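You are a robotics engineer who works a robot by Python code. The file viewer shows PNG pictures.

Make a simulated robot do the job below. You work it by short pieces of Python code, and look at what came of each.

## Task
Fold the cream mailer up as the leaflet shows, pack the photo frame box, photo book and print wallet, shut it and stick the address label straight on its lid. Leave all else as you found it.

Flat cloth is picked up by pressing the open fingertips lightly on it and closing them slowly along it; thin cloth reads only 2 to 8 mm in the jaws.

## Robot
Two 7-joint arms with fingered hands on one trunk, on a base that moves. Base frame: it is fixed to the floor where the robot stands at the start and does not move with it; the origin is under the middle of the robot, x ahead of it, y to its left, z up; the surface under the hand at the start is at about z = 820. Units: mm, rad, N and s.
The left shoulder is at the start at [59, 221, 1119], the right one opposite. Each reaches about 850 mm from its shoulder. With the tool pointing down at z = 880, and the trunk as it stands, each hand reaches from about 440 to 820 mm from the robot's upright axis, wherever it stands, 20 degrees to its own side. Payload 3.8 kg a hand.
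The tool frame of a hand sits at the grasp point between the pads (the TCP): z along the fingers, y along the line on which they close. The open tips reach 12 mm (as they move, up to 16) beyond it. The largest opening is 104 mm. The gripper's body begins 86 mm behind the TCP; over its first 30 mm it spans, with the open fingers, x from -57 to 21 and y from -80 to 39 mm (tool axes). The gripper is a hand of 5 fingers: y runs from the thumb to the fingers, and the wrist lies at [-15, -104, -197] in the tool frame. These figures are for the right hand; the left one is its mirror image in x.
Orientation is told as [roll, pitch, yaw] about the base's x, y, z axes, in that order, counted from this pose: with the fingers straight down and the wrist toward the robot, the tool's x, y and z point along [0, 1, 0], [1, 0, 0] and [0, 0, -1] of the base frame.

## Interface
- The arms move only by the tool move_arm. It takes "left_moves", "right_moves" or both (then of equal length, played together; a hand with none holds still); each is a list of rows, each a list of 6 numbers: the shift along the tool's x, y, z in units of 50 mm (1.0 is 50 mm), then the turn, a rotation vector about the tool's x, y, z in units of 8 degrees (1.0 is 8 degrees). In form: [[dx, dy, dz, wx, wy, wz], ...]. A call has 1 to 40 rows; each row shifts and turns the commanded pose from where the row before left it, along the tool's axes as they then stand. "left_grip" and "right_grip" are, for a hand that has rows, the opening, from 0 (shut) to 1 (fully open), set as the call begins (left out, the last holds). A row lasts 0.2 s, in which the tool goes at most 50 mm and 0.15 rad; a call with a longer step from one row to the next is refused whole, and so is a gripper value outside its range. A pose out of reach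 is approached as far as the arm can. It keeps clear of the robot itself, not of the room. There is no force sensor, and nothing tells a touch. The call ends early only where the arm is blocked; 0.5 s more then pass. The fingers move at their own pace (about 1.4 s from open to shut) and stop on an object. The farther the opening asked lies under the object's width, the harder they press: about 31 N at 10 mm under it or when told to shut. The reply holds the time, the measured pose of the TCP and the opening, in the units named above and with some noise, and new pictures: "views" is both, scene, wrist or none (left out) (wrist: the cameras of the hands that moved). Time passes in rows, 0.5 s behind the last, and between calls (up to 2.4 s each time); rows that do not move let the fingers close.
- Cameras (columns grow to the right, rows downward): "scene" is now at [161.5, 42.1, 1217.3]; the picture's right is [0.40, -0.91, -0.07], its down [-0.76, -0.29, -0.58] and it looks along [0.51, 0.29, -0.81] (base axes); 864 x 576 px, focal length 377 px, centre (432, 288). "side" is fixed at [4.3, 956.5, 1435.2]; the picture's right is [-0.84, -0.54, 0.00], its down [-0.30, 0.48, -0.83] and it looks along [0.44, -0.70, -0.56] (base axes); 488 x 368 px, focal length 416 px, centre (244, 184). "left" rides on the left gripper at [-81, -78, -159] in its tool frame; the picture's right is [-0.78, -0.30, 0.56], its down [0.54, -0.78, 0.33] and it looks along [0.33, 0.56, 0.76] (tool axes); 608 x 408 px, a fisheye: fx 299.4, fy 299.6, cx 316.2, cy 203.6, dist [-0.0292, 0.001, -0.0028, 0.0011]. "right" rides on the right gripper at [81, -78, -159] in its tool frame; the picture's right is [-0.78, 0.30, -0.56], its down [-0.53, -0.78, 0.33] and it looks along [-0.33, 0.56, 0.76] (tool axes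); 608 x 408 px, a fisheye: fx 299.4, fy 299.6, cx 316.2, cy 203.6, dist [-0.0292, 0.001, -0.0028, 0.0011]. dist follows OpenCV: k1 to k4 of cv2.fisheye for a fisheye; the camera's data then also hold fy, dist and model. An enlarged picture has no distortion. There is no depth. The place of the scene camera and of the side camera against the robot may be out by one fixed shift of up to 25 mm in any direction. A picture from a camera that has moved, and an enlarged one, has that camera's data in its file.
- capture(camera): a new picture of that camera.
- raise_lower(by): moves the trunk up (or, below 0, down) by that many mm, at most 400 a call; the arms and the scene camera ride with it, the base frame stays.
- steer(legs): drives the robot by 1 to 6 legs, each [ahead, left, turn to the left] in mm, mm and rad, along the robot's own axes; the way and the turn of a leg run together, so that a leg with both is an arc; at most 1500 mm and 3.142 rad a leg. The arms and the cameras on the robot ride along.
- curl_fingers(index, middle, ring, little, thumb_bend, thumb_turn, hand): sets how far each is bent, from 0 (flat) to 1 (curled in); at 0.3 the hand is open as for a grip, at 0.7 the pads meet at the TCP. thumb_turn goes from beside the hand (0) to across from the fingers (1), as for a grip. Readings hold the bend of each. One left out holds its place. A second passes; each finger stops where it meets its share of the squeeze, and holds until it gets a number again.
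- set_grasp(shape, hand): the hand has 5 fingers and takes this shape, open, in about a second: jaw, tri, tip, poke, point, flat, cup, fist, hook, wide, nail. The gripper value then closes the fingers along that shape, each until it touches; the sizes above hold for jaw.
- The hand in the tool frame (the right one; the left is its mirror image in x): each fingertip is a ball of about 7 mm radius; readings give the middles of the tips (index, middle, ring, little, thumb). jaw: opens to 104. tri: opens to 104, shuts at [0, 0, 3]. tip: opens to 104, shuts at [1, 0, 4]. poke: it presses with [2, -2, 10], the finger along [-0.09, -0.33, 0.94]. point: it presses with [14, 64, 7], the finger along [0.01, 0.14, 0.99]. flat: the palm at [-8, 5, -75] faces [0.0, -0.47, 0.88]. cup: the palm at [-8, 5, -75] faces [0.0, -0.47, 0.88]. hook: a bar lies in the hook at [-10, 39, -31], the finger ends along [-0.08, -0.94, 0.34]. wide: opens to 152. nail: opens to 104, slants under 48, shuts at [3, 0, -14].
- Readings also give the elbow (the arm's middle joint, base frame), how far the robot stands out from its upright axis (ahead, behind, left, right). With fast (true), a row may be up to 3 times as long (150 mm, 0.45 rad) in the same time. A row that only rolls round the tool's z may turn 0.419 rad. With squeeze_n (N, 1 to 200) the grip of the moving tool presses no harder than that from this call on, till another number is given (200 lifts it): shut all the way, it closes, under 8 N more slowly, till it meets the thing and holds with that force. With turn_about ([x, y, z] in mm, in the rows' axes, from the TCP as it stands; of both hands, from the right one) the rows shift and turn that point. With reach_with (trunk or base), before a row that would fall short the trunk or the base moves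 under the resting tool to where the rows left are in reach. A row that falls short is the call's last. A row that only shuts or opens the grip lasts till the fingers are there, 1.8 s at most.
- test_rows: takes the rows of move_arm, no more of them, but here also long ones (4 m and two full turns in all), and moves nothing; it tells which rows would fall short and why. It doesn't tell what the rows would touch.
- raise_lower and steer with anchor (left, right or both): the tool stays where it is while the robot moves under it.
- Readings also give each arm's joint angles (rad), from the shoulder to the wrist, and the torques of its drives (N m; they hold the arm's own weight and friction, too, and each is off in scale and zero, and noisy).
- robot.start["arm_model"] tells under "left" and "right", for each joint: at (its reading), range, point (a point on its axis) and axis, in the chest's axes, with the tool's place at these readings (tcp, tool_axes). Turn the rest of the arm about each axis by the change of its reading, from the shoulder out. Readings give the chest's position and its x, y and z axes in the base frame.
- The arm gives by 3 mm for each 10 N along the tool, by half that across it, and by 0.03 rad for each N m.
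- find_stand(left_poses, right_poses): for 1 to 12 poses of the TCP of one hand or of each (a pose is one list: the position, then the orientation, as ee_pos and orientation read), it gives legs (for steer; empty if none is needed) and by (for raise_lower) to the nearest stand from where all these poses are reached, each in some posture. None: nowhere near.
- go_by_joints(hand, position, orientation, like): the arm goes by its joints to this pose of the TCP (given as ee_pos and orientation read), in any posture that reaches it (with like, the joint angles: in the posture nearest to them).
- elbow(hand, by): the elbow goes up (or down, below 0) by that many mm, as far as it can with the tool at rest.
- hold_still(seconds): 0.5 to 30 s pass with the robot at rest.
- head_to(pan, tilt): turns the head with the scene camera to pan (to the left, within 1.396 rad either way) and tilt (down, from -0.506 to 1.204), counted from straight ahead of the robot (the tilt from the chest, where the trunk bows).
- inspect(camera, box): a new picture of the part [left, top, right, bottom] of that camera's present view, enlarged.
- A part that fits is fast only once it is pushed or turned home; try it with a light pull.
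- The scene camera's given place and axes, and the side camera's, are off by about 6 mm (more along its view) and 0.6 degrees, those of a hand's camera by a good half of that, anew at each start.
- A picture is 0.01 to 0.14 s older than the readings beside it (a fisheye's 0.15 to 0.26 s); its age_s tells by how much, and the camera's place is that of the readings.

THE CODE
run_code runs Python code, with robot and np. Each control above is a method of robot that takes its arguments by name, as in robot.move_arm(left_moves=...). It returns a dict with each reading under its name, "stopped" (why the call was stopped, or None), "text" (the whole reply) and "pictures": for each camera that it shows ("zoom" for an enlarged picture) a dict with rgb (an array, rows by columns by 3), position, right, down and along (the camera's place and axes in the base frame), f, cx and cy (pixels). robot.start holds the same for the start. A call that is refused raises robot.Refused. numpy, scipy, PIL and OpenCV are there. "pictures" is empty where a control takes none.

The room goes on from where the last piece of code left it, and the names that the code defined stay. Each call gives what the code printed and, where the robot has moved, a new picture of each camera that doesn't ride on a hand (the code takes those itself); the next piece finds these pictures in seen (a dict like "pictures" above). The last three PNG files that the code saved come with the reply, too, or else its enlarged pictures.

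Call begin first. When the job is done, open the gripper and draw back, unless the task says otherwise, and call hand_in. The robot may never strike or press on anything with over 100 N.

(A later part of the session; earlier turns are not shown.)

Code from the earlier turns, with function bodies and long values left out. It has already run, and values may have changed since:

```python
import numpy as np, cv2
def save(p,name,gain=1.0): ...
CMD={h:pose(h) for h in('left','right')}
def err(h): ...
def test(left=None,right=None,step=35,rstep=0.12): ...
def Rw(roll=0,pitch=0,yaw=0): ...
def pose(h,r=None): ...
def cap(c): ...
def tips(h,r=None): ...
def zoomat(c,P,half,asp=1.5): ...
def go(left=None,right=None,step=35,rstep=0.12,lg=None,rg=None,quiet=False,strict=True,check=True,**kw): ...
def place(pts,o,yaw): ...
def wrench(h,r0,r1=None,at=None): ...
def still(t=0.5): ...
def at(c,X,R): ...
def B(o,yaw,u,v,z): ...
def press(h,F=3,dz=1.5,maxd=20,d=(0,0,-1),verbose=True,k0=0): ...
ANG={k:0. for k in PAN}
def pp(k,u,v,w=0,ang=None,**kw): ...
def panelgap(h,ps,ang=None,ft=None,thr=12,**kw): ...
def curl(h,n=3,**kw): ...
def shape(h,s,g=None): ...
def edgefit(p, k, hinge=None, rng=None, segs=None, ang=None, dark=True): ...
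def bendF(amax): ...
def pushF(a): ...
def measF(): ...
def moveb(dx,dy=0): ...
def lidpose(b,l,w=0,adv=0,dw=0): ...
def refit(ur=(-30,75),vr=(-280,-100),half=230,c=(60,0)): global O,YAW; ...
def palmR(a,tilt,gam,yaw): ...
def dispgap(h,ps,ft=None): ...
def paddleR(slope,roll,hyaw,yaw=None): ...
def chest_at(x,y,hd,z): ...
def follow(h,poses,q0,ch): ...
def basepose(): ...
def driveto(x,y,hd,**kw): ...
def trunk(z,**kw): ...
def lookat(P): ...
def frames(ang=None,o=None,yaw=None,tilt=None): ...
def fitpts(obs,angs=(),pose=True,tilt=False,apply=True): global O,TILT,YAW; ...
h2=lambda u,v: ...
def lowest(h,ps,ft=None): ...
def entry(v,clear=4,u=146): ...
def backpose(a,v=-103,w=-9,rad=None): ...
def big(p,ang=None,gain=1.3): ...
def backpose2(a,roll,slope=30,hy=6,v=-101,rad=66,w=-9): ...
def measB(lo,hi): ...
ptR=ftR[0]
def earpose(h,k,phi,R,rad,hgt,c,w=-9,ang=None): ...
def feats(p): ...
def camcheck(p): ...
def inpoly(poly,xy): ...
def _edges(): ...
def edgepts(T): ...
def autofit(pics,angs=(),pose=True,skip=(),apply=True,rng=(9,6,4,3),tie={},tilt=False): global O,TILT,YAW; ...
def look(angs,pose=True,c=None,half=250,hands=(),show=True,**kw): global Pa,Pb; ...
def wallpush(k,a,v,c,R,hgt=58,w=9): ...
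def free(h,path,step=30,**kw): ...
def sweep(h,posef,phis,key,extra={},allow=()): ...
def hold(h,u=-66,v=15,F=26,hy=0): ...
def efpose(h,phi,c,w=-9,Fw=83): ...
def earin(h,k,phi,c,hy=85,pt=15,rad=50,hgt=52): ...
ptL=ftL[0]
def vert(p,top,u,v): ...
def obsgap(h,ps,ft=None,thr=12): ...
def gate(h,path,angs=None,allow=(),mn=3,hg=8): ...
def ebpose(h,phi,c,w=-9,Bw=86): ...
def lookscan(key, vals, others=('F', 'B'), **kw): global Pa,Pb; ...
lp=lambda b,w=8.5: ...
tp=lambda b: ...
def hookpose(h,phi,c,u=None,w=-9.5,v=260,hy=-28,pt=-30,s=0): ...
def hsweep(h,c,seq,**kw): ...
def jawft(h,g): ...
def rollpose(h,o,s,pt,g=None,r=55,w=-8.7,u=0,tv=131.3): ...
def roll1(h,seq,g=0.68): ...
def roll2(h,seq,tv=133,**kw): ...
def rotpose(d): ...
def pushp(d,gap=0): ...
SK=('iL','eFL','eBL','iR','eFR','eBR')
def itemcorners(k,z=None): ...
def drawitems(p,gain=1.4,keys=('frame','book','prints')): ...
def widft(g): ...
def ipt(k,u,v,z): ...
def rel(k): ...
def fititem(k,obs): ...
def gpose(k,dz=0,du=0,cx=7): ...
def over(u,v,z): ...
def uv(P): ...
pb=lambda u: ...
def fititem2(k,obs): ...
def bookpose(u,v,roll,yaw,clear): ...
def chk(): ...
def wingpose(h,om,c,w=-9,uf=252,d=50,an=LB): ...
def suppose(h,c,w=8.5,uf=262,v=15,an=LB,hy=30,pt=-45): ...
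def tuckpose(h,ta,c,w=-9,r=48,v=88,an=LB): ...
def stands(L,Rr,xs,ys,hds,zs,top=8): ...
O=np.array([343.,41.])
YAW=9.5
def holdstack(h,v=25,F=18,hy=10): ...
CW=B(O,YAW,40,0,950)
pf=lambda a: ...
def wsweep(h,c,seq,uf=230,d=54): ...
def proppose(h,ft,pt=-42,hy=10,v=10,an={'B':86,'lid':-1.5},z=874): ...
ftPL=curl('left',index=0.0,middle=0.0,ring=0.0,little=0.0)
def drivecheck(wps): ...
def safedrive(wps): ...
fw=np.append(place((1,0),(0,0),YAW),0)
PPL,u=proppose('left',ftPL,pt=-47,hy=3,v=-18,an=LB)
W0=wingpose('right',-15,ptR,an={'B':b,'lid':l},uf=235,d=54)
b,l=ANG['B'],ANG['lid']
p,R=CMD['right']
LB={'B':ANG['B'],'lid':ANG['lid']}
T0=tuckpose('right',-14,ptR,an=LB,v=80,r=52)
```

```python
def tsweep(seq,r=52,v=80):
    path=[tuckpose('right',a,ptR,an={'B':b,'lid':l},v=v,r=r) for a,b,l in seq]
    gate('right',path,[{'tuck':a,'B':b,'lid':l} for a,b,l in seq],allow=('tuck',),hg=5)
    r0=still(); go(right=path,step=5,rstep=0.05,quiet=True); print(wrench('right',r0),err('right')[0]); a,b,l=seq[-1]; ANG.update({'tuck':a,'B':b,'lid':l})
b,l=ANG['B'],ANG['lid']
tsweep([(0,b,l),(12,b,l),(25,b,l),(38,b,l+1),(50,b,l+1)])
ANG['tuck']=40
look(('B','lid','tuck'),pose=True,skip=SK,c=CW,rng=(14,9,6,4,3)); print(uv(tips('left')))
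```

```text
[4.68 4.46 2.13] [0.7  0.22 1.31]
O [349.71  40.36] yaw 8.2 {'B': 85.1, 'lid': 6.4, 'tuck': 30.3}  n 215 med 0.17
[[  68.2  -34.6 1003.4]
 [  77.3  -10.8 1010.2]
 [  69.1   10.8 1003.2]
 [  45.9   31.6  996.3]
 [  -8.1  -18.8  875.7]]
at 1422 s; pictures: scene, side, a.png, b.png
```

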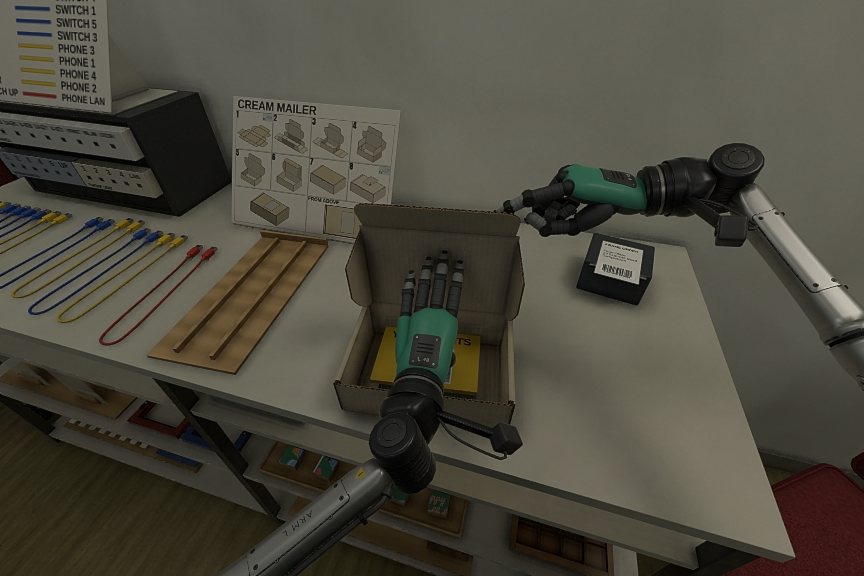

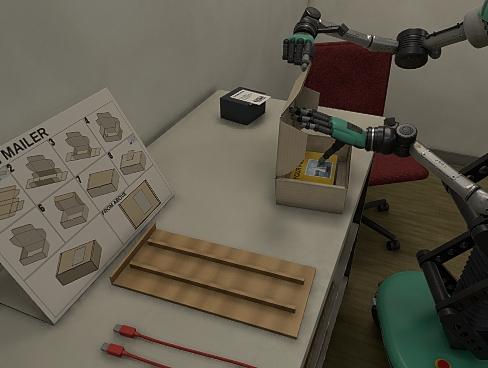

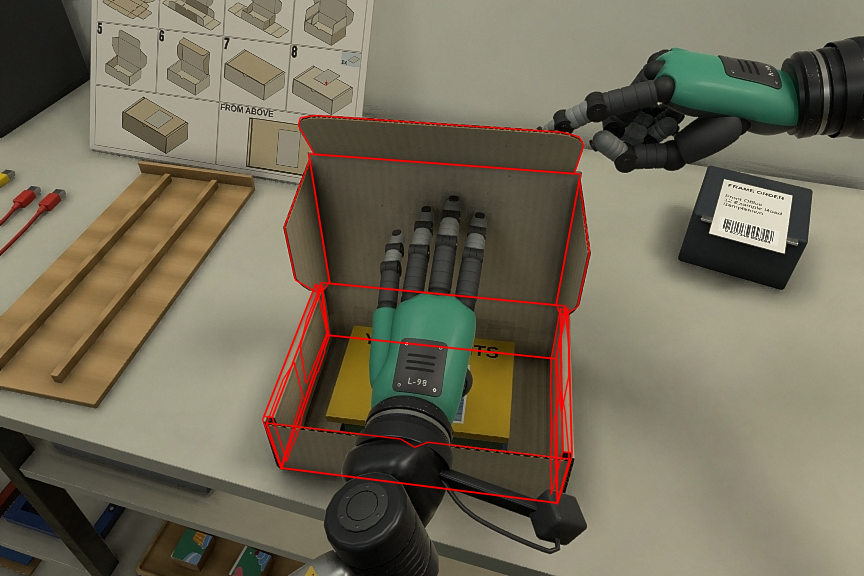

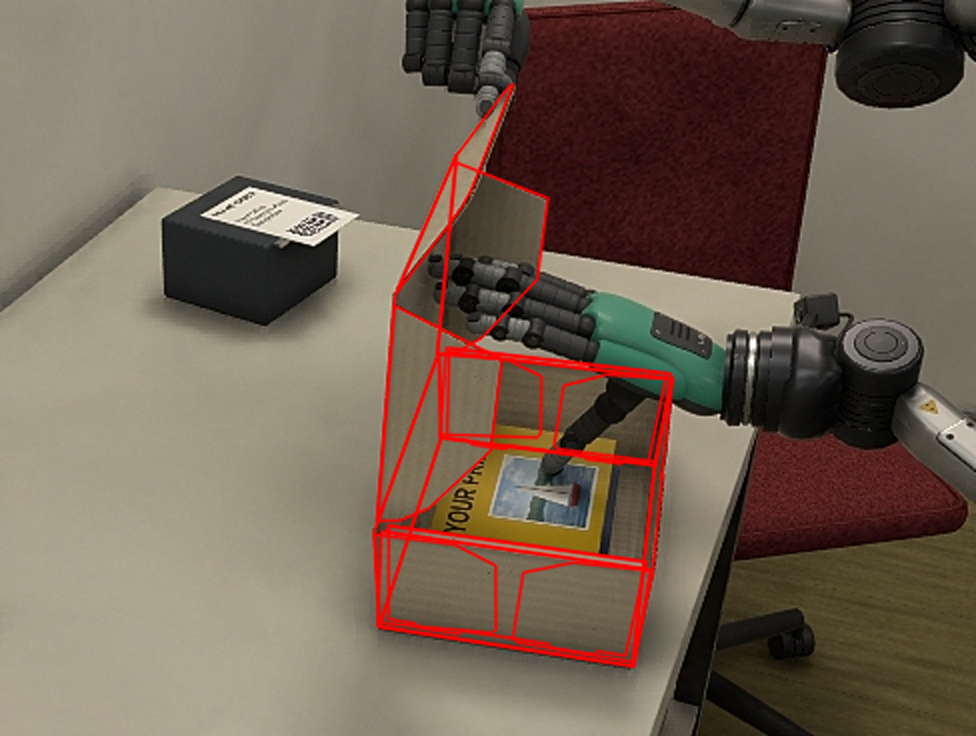

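```python
tsweep([(38,85,6.4),(50,85,6),(62,85,5.5)],r=51)
look(('B','lid','tuck'),pose=True,skip=SK,c=CW,rng=(12,9,6,4,3),show=False)
b,l=ANG['B'],ANG['lid']
tsweep([(70,b,l),(80,b,l-0.5),(90,b,l-1)],r=50)
look(('B','lid','tuck'),pose=True,skip=SK,c=CW,rng=(12,9,6,4,3)); print(uv(tips('left')))
```

```text
[-0.56  1.18  0.89] [ 2.1  -1.05  2.33]
O [350.22  40.5 ] yaw 7.9 {'B': 85.4, 'lid': 6.5, 'tuck': 50.5}  n 215 med 0.21
[-3.23  1.56  1.58] [0.47 0.23 3.36]
O [350.32  40.65] yaw 7.9 {'B': 85.5, 'lid': 5.0, 'tuck': 84.8}  n 218 med 0.18
[[  70.7  -33.5 1000.5]
 [  77.5  -10.4 1014.8]
 [  71.2   11.9  999.9]
 [  47.7   32.5  993.3]
 [  -9.3  -19.8  873.8]]
at 1426 s; pictures: scene, side, a.png, b.png
```

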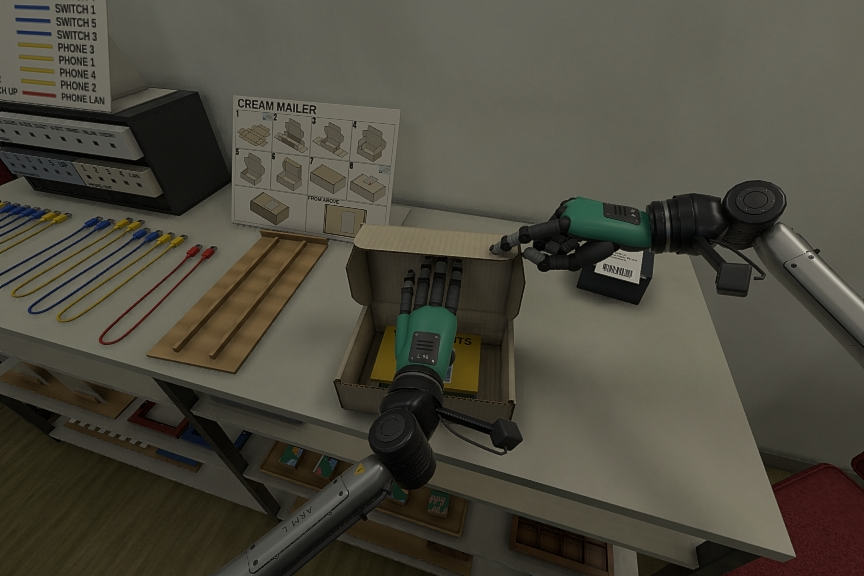

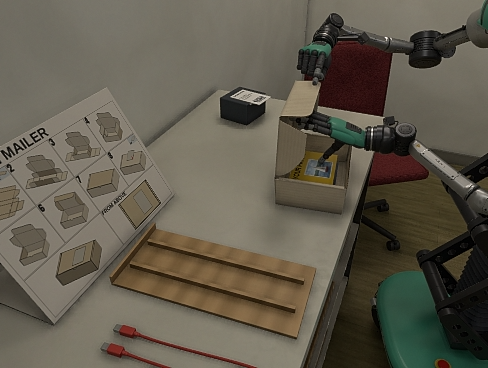

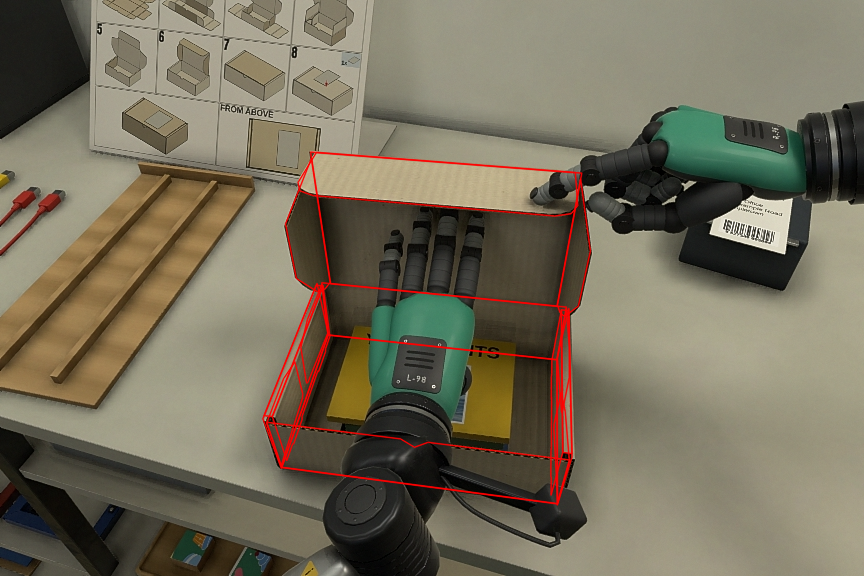

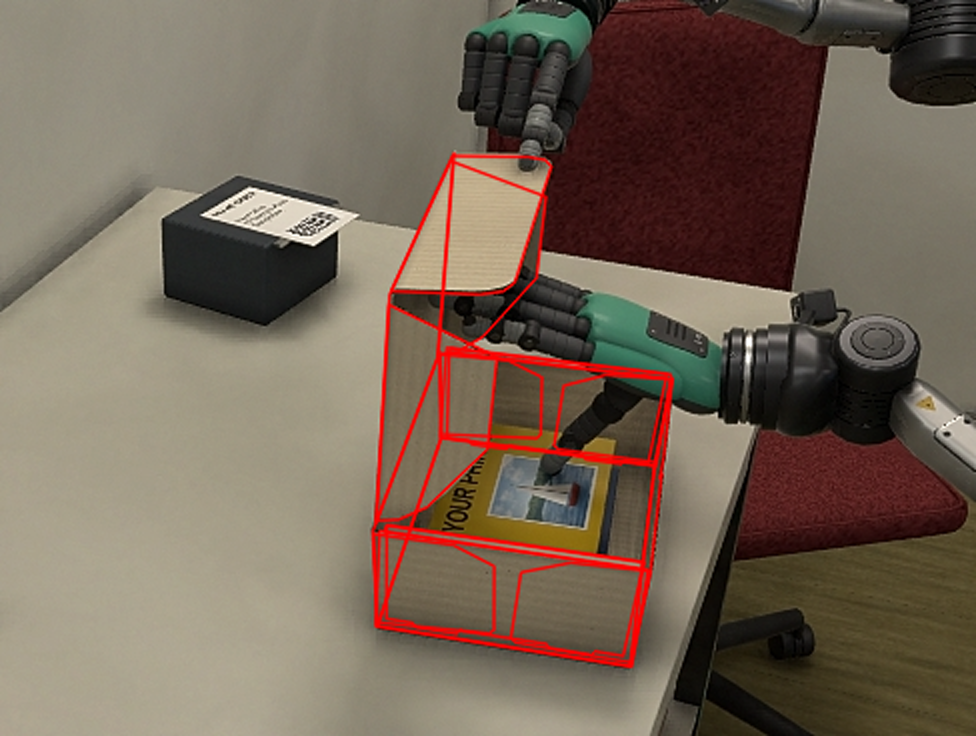

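```python
b,l=ANG['B'],ANG['lid']
tsweep([(95,b,l),(101,b,l)],r=50); ANG['tuck']=96
look(('B','lid','tuck'),pose=False,skip=SK,c=CW,show=False)
tsweep([(88,b,l),(74,b,l-1),(60,b,l-2),(45,b,l-3)],r=50)
p,R=CMD['right']; go(right=(p+[10,-55,10],R),step=12)
ANG.update(tuck=64,lid=2)
fw=np.append(place((1,0),(0,0),YAW),0)
pl,R=CMD['left']; pl=pose('left')[0]
go(left=[(pl+[0,0,8],R),(pl-fw*15+[0,0,13],R),(pl-fw*38+[0,0,26],R),(pl-fw*58+[0,0,40],R)],step=8)
free('left',[(np.array([260,110,962.]),Rw(0,-35,-15)),(np.array([225,250,965.]),Rw(0,-28,-25))],step=20)
look(('B','lid','tuck','wL','wR','F'),pose=True,skip=SK,c=CW,rng=(12,9,6,4,3))
Zc=zoomat('scene',B(O,YAW,0,0,870),100); save(Zc,'c.png',1.7)
```

```text
[ 0.19 -0.95  1.36] [ 1.73 -0.02  4.38]
O [350.32  40.65] yaw 7.9 {'B': 85.3, 'lid': 3.8, 'tuck': 96.3}  n 219 med 0.22
[-0.75 -4.16 -4.05] [-0.3  -0.19 -1.33]
right [ 453.82 -133.1  1062.4 ] err [-0.29  0.23  0.47] [-0.38 -0.09  0.09] w 0.0
left [320.2   15.86 952.4 ] err [ 1.88  0.47 -2.6 ] [-0.08  0.01  0.21] w 142.8
left [226.83 252.77 963.7 ] err [ 1.83  2.77 -1.3 ] [0.06 0.01 0.22] w 142.9
O [349.24  39.27] yaw 7.8 {'B': 83.4, 'lid': 4.1, 'tuck': 62.5, 'wL': 83.8, 'wR': 82.9, 'F': 88.2}  n 225 med 0.27
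at 1440 s; pictures: scene, side, a.png, b.png, c.png
```

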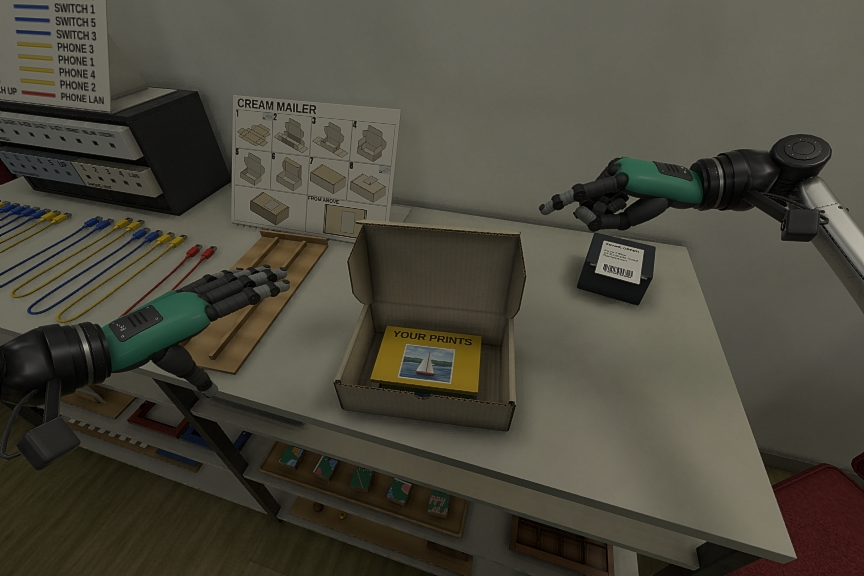

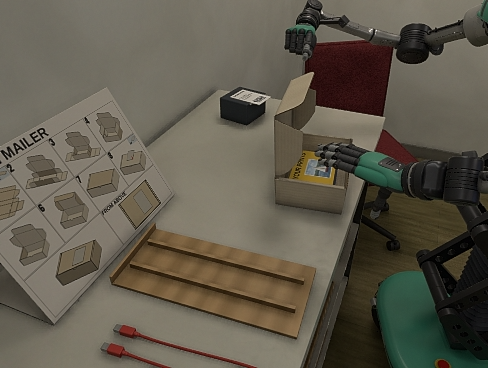

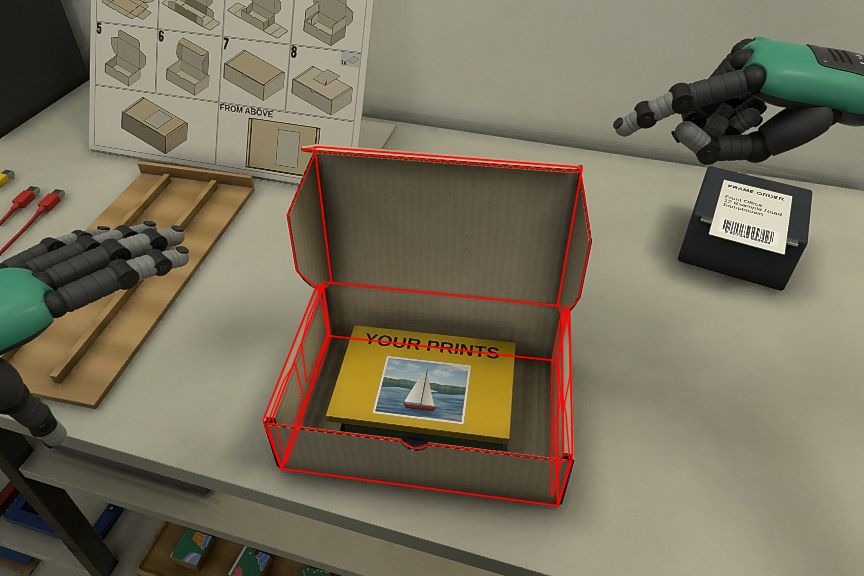

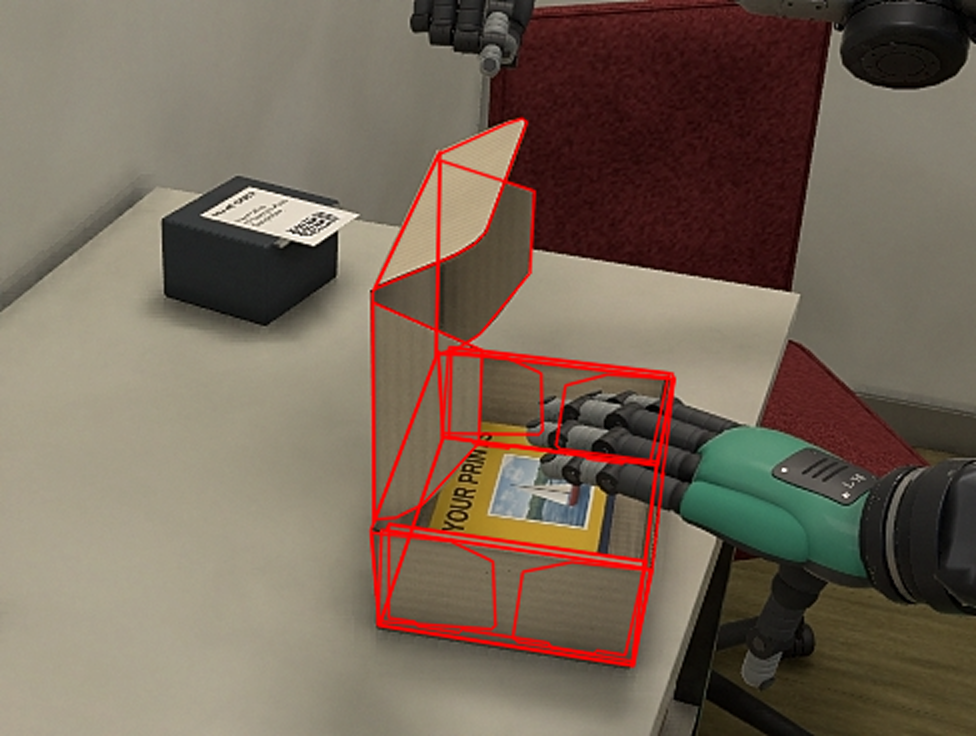

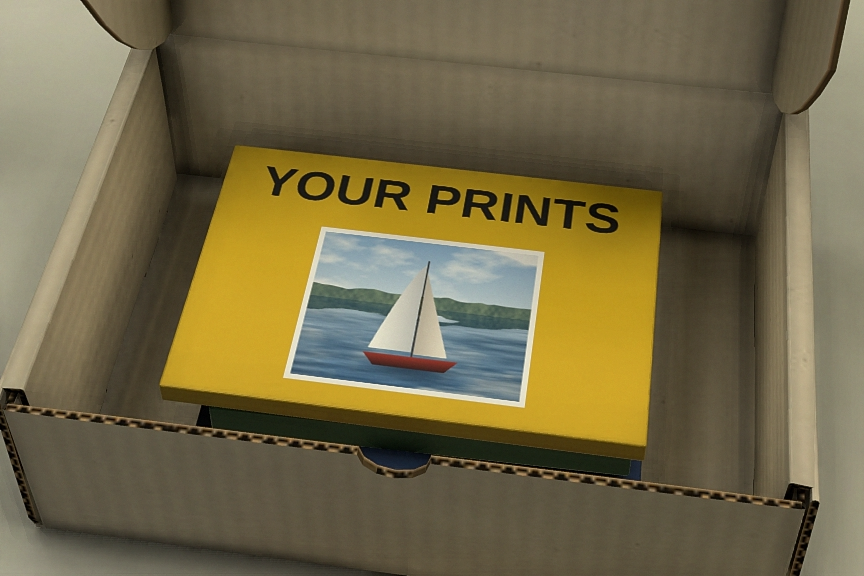

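```python
shape('left','point')
Rf=Rw(0,-22,YAW-45); fp=lambda gap:at(ptL,B(O,YAW,-88.5-gap,-15,842),Rf)
free('left',[(fp(20)[0]+[10,60,90],Rw(0,-22,YAW-45)),(fp(20)[0]+[0,0,40],Rf),fp(20),fp(6)],step=20)
go(left=fp(1),step=3)
def lidang(lam,b): return {'B':b,'lid':lam+90-b}
def lidpose(lam,b,w=-9,uf=283,v=-86):
    f=lambda x:np.interp(lam,[0,50,90],x)
    return at(ptR,pp('lid',uf,v,w,lidang(lam,b)),Rw(0,-f([35,28,20]),YAW+f([93,86,75])))
def lsweep(seq):
    path=[lidpose(*q) for q in seq]
    gate('right',path,[lidang(*q) for q in seq],allow=('lid',),hg=5,mn=1)
    r0=still(); go(right=path,step=6,rstep=0.05,quiet=True); print(wrench('right',r0),err('right')[0]); ANG.update(lidang(*seq[-1]))
L0=lidpose(-8,83.4)
free('right',[(L0[0]+[15,-55,20],L0[1]),L0],step=15)
lsweep([(-3,83.4),(4,88),(10,90),(16,90.5),(22,90.5)])
look(('B','lid','tuck','wL','wR'),pose=True,skip=SK,c=CW,rng=(12,9,6,4,3))
Zc=zoomat('scene',B(O,YAW,55,0,900),110); save(Zc,'c.png',1.7)
```

```text
left point [0.29, 1.0, 1.0, 1.0, 0.99, 0.88] [[-13.7, 63.5, -0.1], [9.9, -7.3, -56.8], [25.8, -10.2, -62.5], [37.0, -10.1, -66.7], [-16.9, 31.0, -26.9]]
left [221.58  58.45 816.3 ] err [ 2.19  1.36 -1.17] [0.15 0.03 0.3 ] w 0.0
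left [226.26  57.35 814.3 ] err [ 1.92 -0.43 -3.17] [0.07 0.09 0.26] w 0.0
right [497.03 -78.82 989.6 ] err [-0.96  0.41  2.38] [-0.29 -0.25  0.04] w 0.0
[ 0.14  4.2  -0.35] [1.49 0.25 0.04]
O [348.65  39.  ] yaw 7.2 {'B': 92.2, 'lid': 16.9, 'tuck': 65.1, 'wL': 85.2, 'wR': 82.6}  n 258 med 0.18
at 1454 s; pictures: scene, side, a.png, b.png, c.png
```

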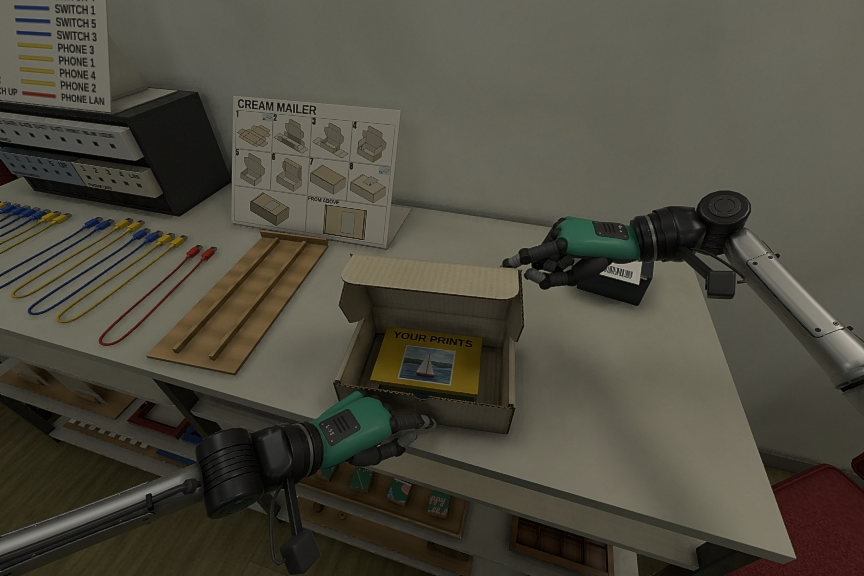

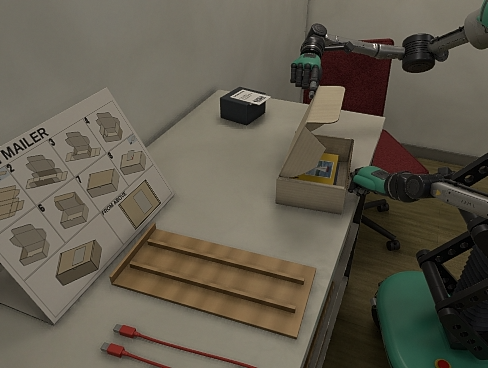

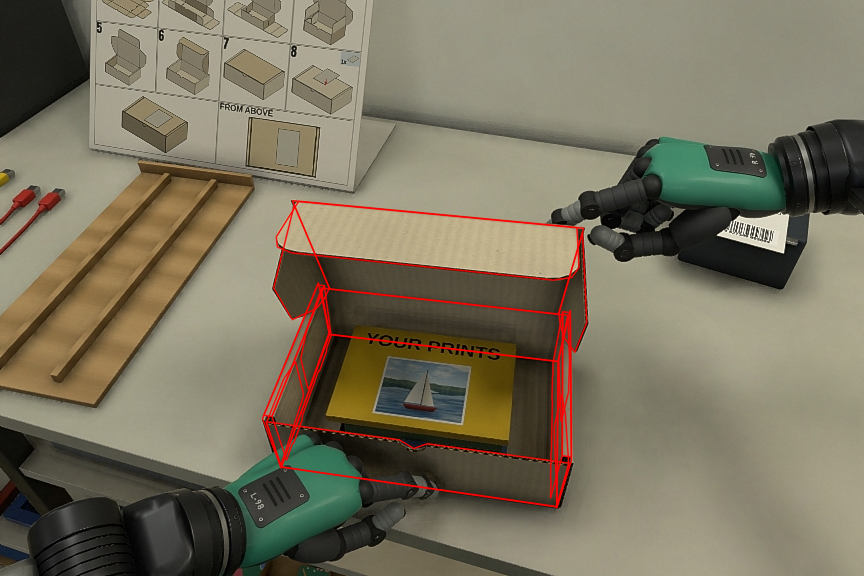

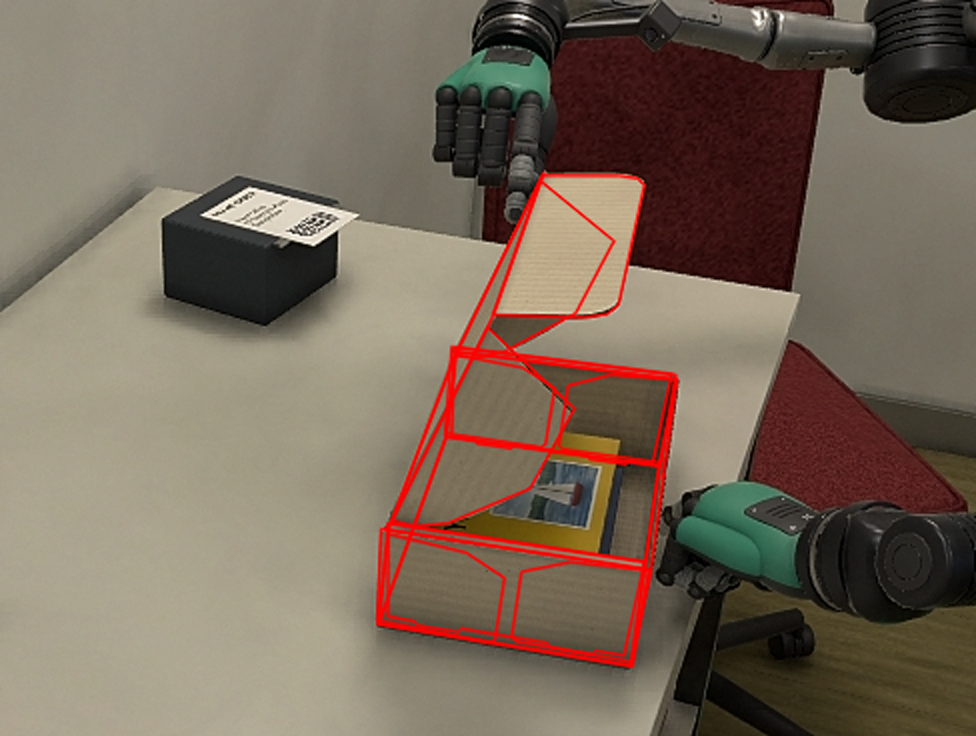

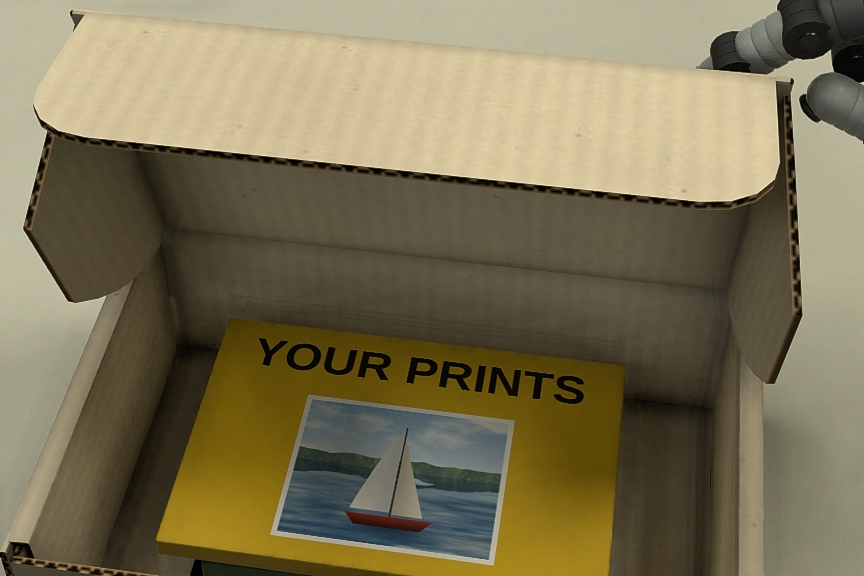

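```python
import inspect
p1=cap('scene'); p2=zoomat('side',B(O,YAW,10,0,900),220); p3=zoomat('scene',B(O,YAW,30,0,930),230)
save(p1['rgb'],'a.png'); save(big(p2),'b.png'); save(p3['rgb'],'c.png')
print(pose('left'),pose('right'))
```

```text
(array([226.17,  57.36, 814.7 ]), array([[ 0.6 ,  0.74,  0.3 ],
       [ 0.8 , -0.56, -0.22],
       [ 0.  ,  0.37, -0.93]])) (array([420.5 , -92.58, 986.9 ]), array([[-0.99, -0.11, -0.07],
       [-0.13,  0.84,  0.52],
       [ 0.  ,  0.53, -0.85]]))
at 1454 s; pictures: a.png, b.png, c.png
```

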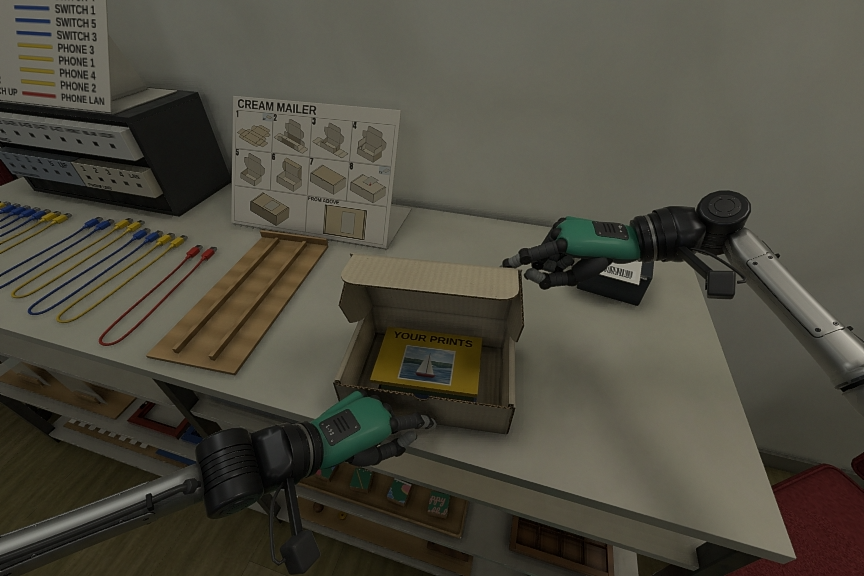

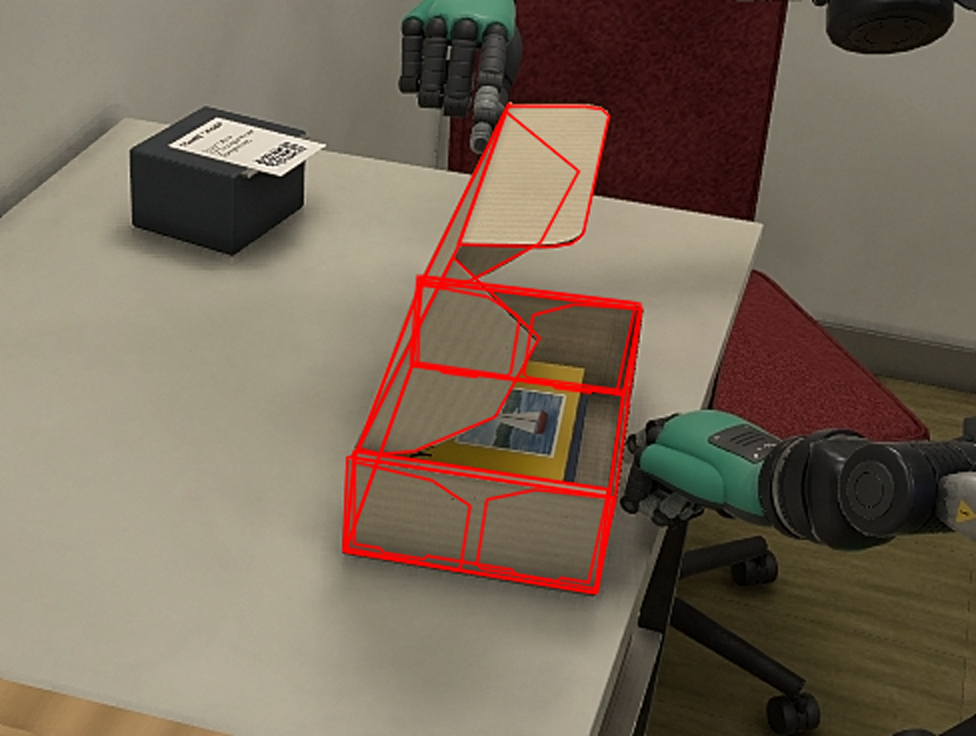

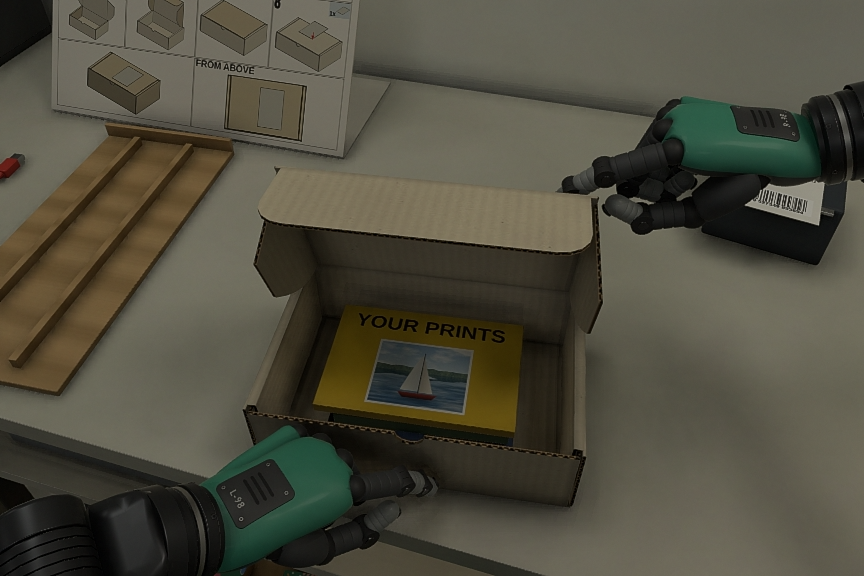

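```python
lsweep([(26,90.5),(30,90.5),(34,90.5)])
look(('B','lid','tuck','wL','wR'),skip=SK,c=B(O,YAW,10,0,915),rng=(8,5,3),show=False)
pz=zoomat('scene',B(O,YAW,30,0,910),190); save(pz['rgb'],'a.png',1.8)
pz=zoomat('side',B(O,YAW,30,0,910),170); save(pz['rgb'],'b.png',1.3)
pz=cap('right'); save(pz['rgb'],'c.png',1.3)
```

```text
[ 2.5  -0.42  5.41] [ 1.45 -1.68  2.02]
O [348.07  38.19] yaw 7.5 {'B': 88.7, 'lid': 34.9, 'tuck': 71.3, 'wL': 97.9, 'wR': 82.8}  n 156 med 0.45
at 1457 s; pictures: scene, side, a.png, b.png, c.png
```

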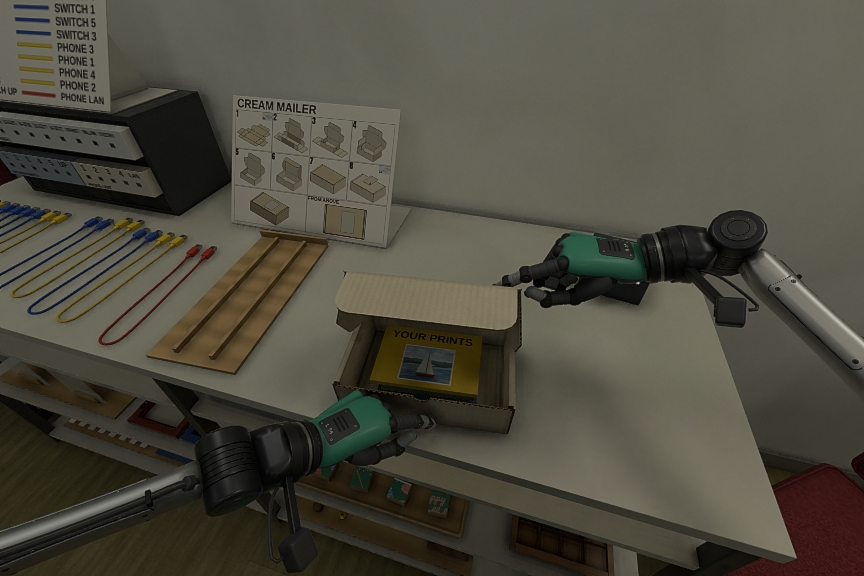

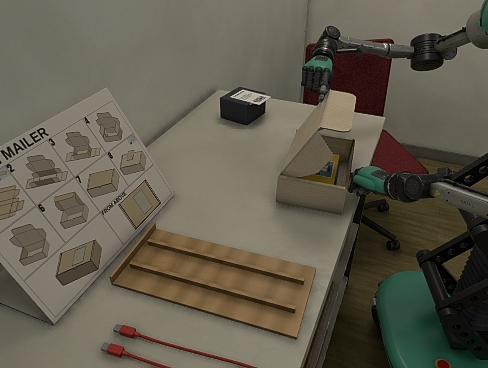

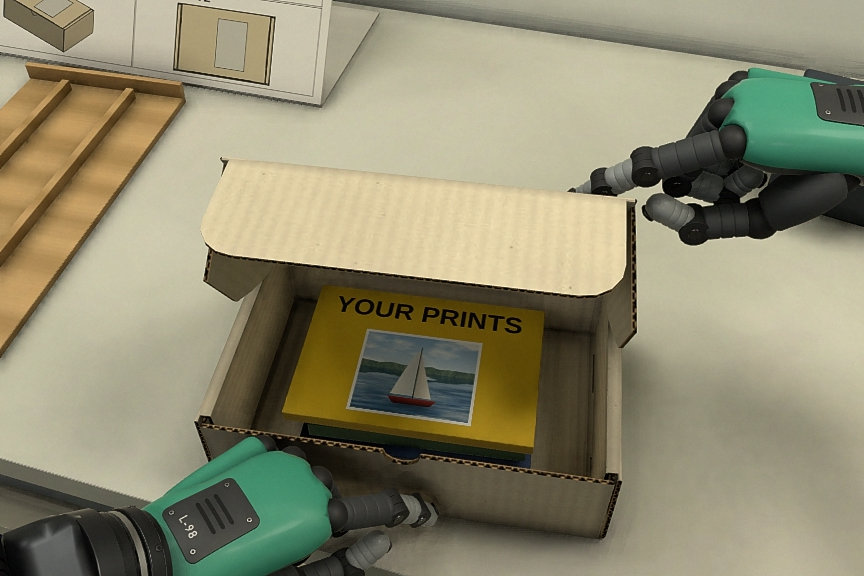

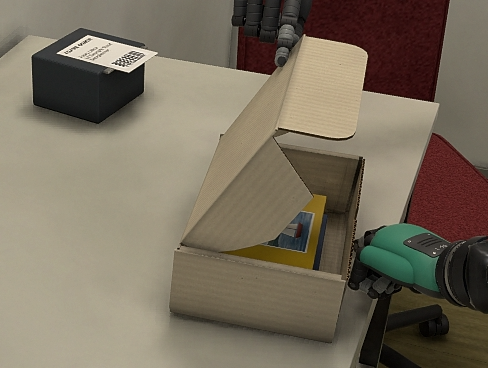

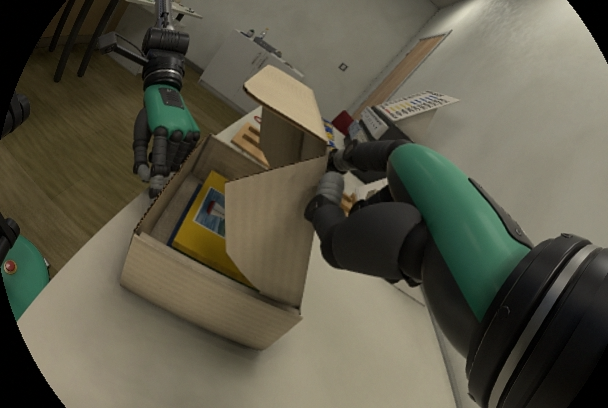

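```python
pz=zoomat('right',B(O,YAW,50,-116,900),60); save(pz['rgb'],'a.png',1.5)
pz=zoomat('side',B(O,YAW,40,116,905),75); save(pz['rgb'],'b.png',1.4)
pz=zoomat('scene',B(O,YAW,30,-116,915),75); save(pz['rgb'],'c.png',2.2)
```

```text
at 1457 s; pictures: a.png, b.png, c.png
```

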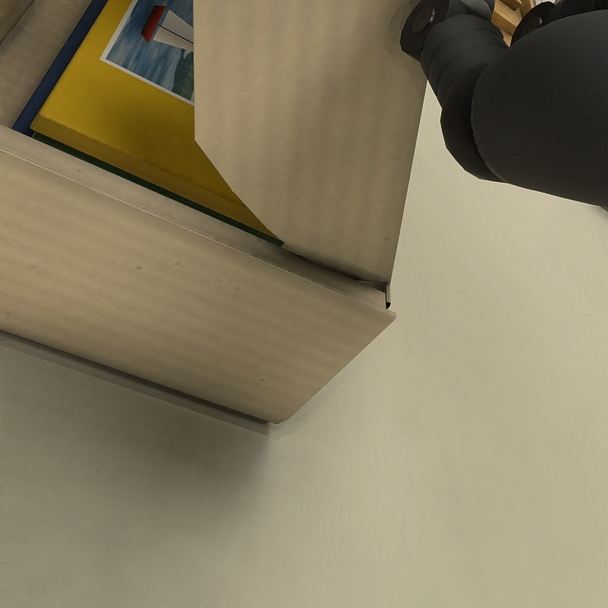

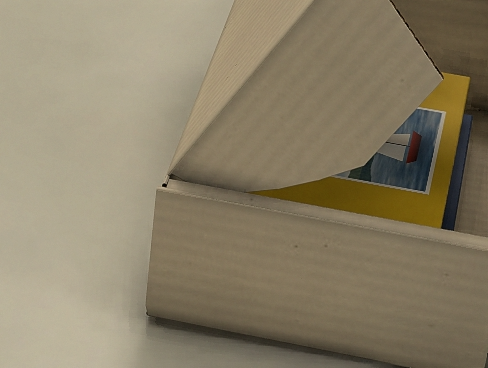

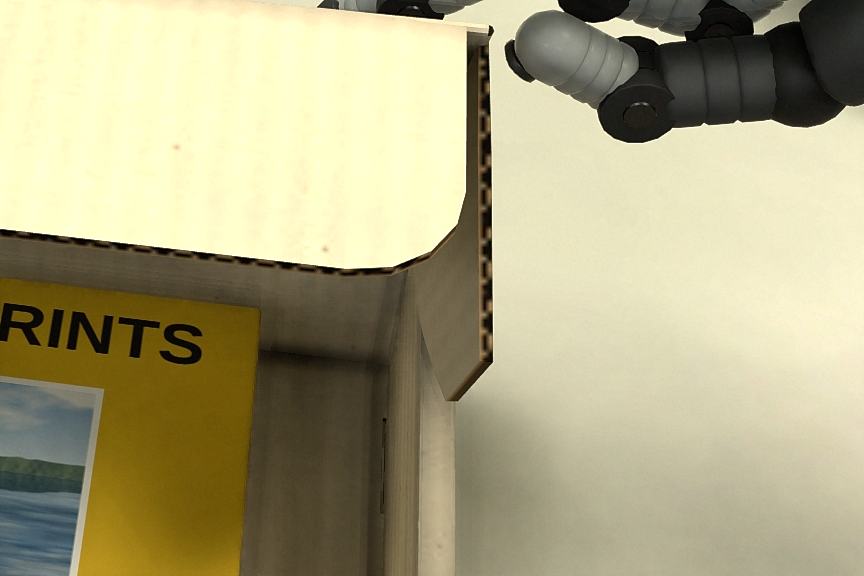

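```python
ANG.update({'tuck':65,'wL':90,'wR':86})
lsweep([(37,90.5)])
pz=zoomat('right',B(O,YAW,50,-116,900),50); save(pz['rgb'],'a.png',1.5)
pz=zoomat('scene',B(O,YAW,30,-116,915),75); save(pz['rgb'],'c.png',2.0)
look(('B','lid','tuck','wL','wR'),skip=SK,c=B(O,YAW,10,0,915),rng=(6,4,3),show=False,hands=('right',),apply=False)
```

```text
[-0.76  0.43 -0.  ] [ 0.12 -0.09 -0.85]
O [349.68  35.2 ] yaw 4.4 {'B': 90.1, 'lid': 35.6, 'tuck': 63.3, 'wL': 87.8, 'wR': 87.8}  n 341 med 0.26
at 1458 s; pictures: scene, side, a.png, c.png
```

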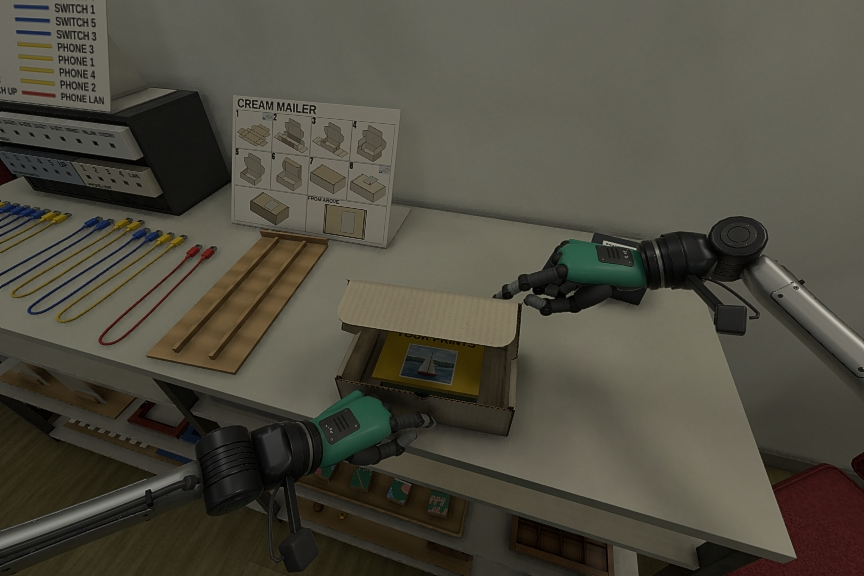

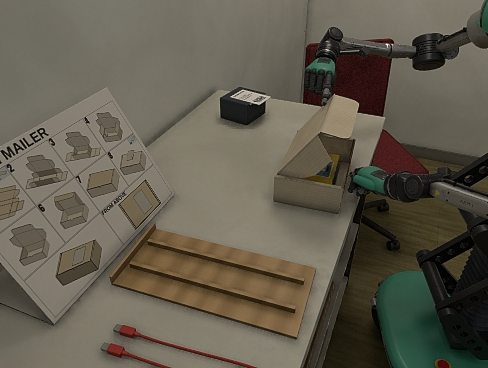

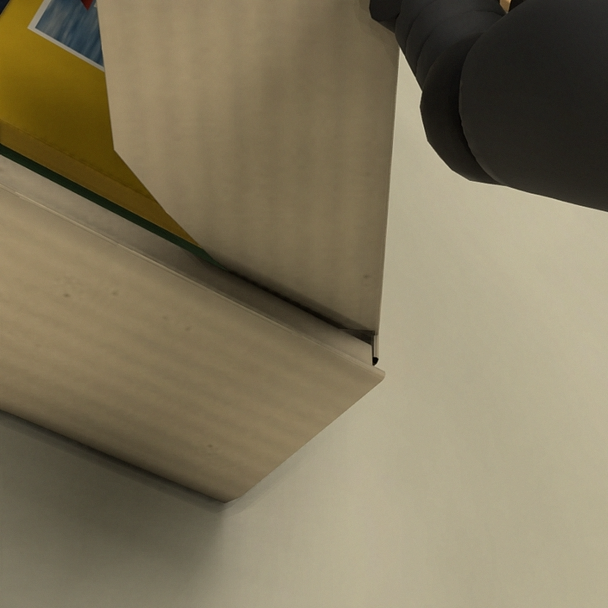

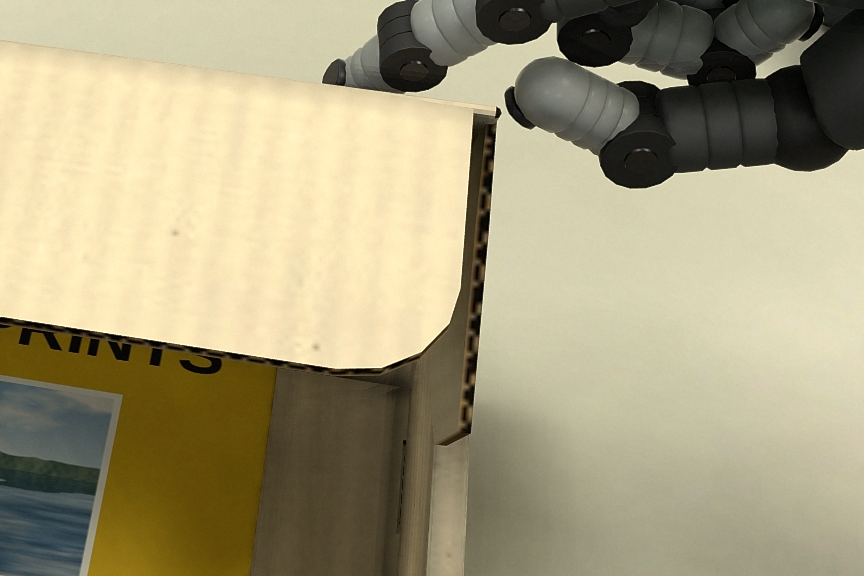

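```python
look(('B','lid','tuck','wL','wR'),skip=SK,c=B(O,YAW,10,0,915),rng=(6,4,3),show=False,hands=('right',))
Rf=Rw(0,-22,YAW-45)
fp=lambda gap,v=-15:at(ptL,B(O,YAW,-88.5-gap,v,842),Rf)
print(uv(tips('left')[0]), uv(tips('right')[0]))
path=[fp(8),fp(8,-65),fp(1.5,-65)]
for p in path: print(panelgap('left',p,thr=8))
test(left=path)
```

```text
O [349.7   35.21] yaw 4.4 {'B': 90.0, 'lid': 35.9, 'tuck': 63.1, 'wL': 87.8, 'wR': 87.8}  n 348 med 0.26
[-86.8 -15.9 838.8] [   9.9  -84.8 1004.1]
{'F': (7.4, [-13, 63, 0])}
{'F': (7.4, [-13, 63, 0])}
{'F': (0.9, [-13, 63, 0])}
at 1458 s; pictures: scene, side, 2265_zoom.png, 2267_zoom.png, 2268_zoom.png
```

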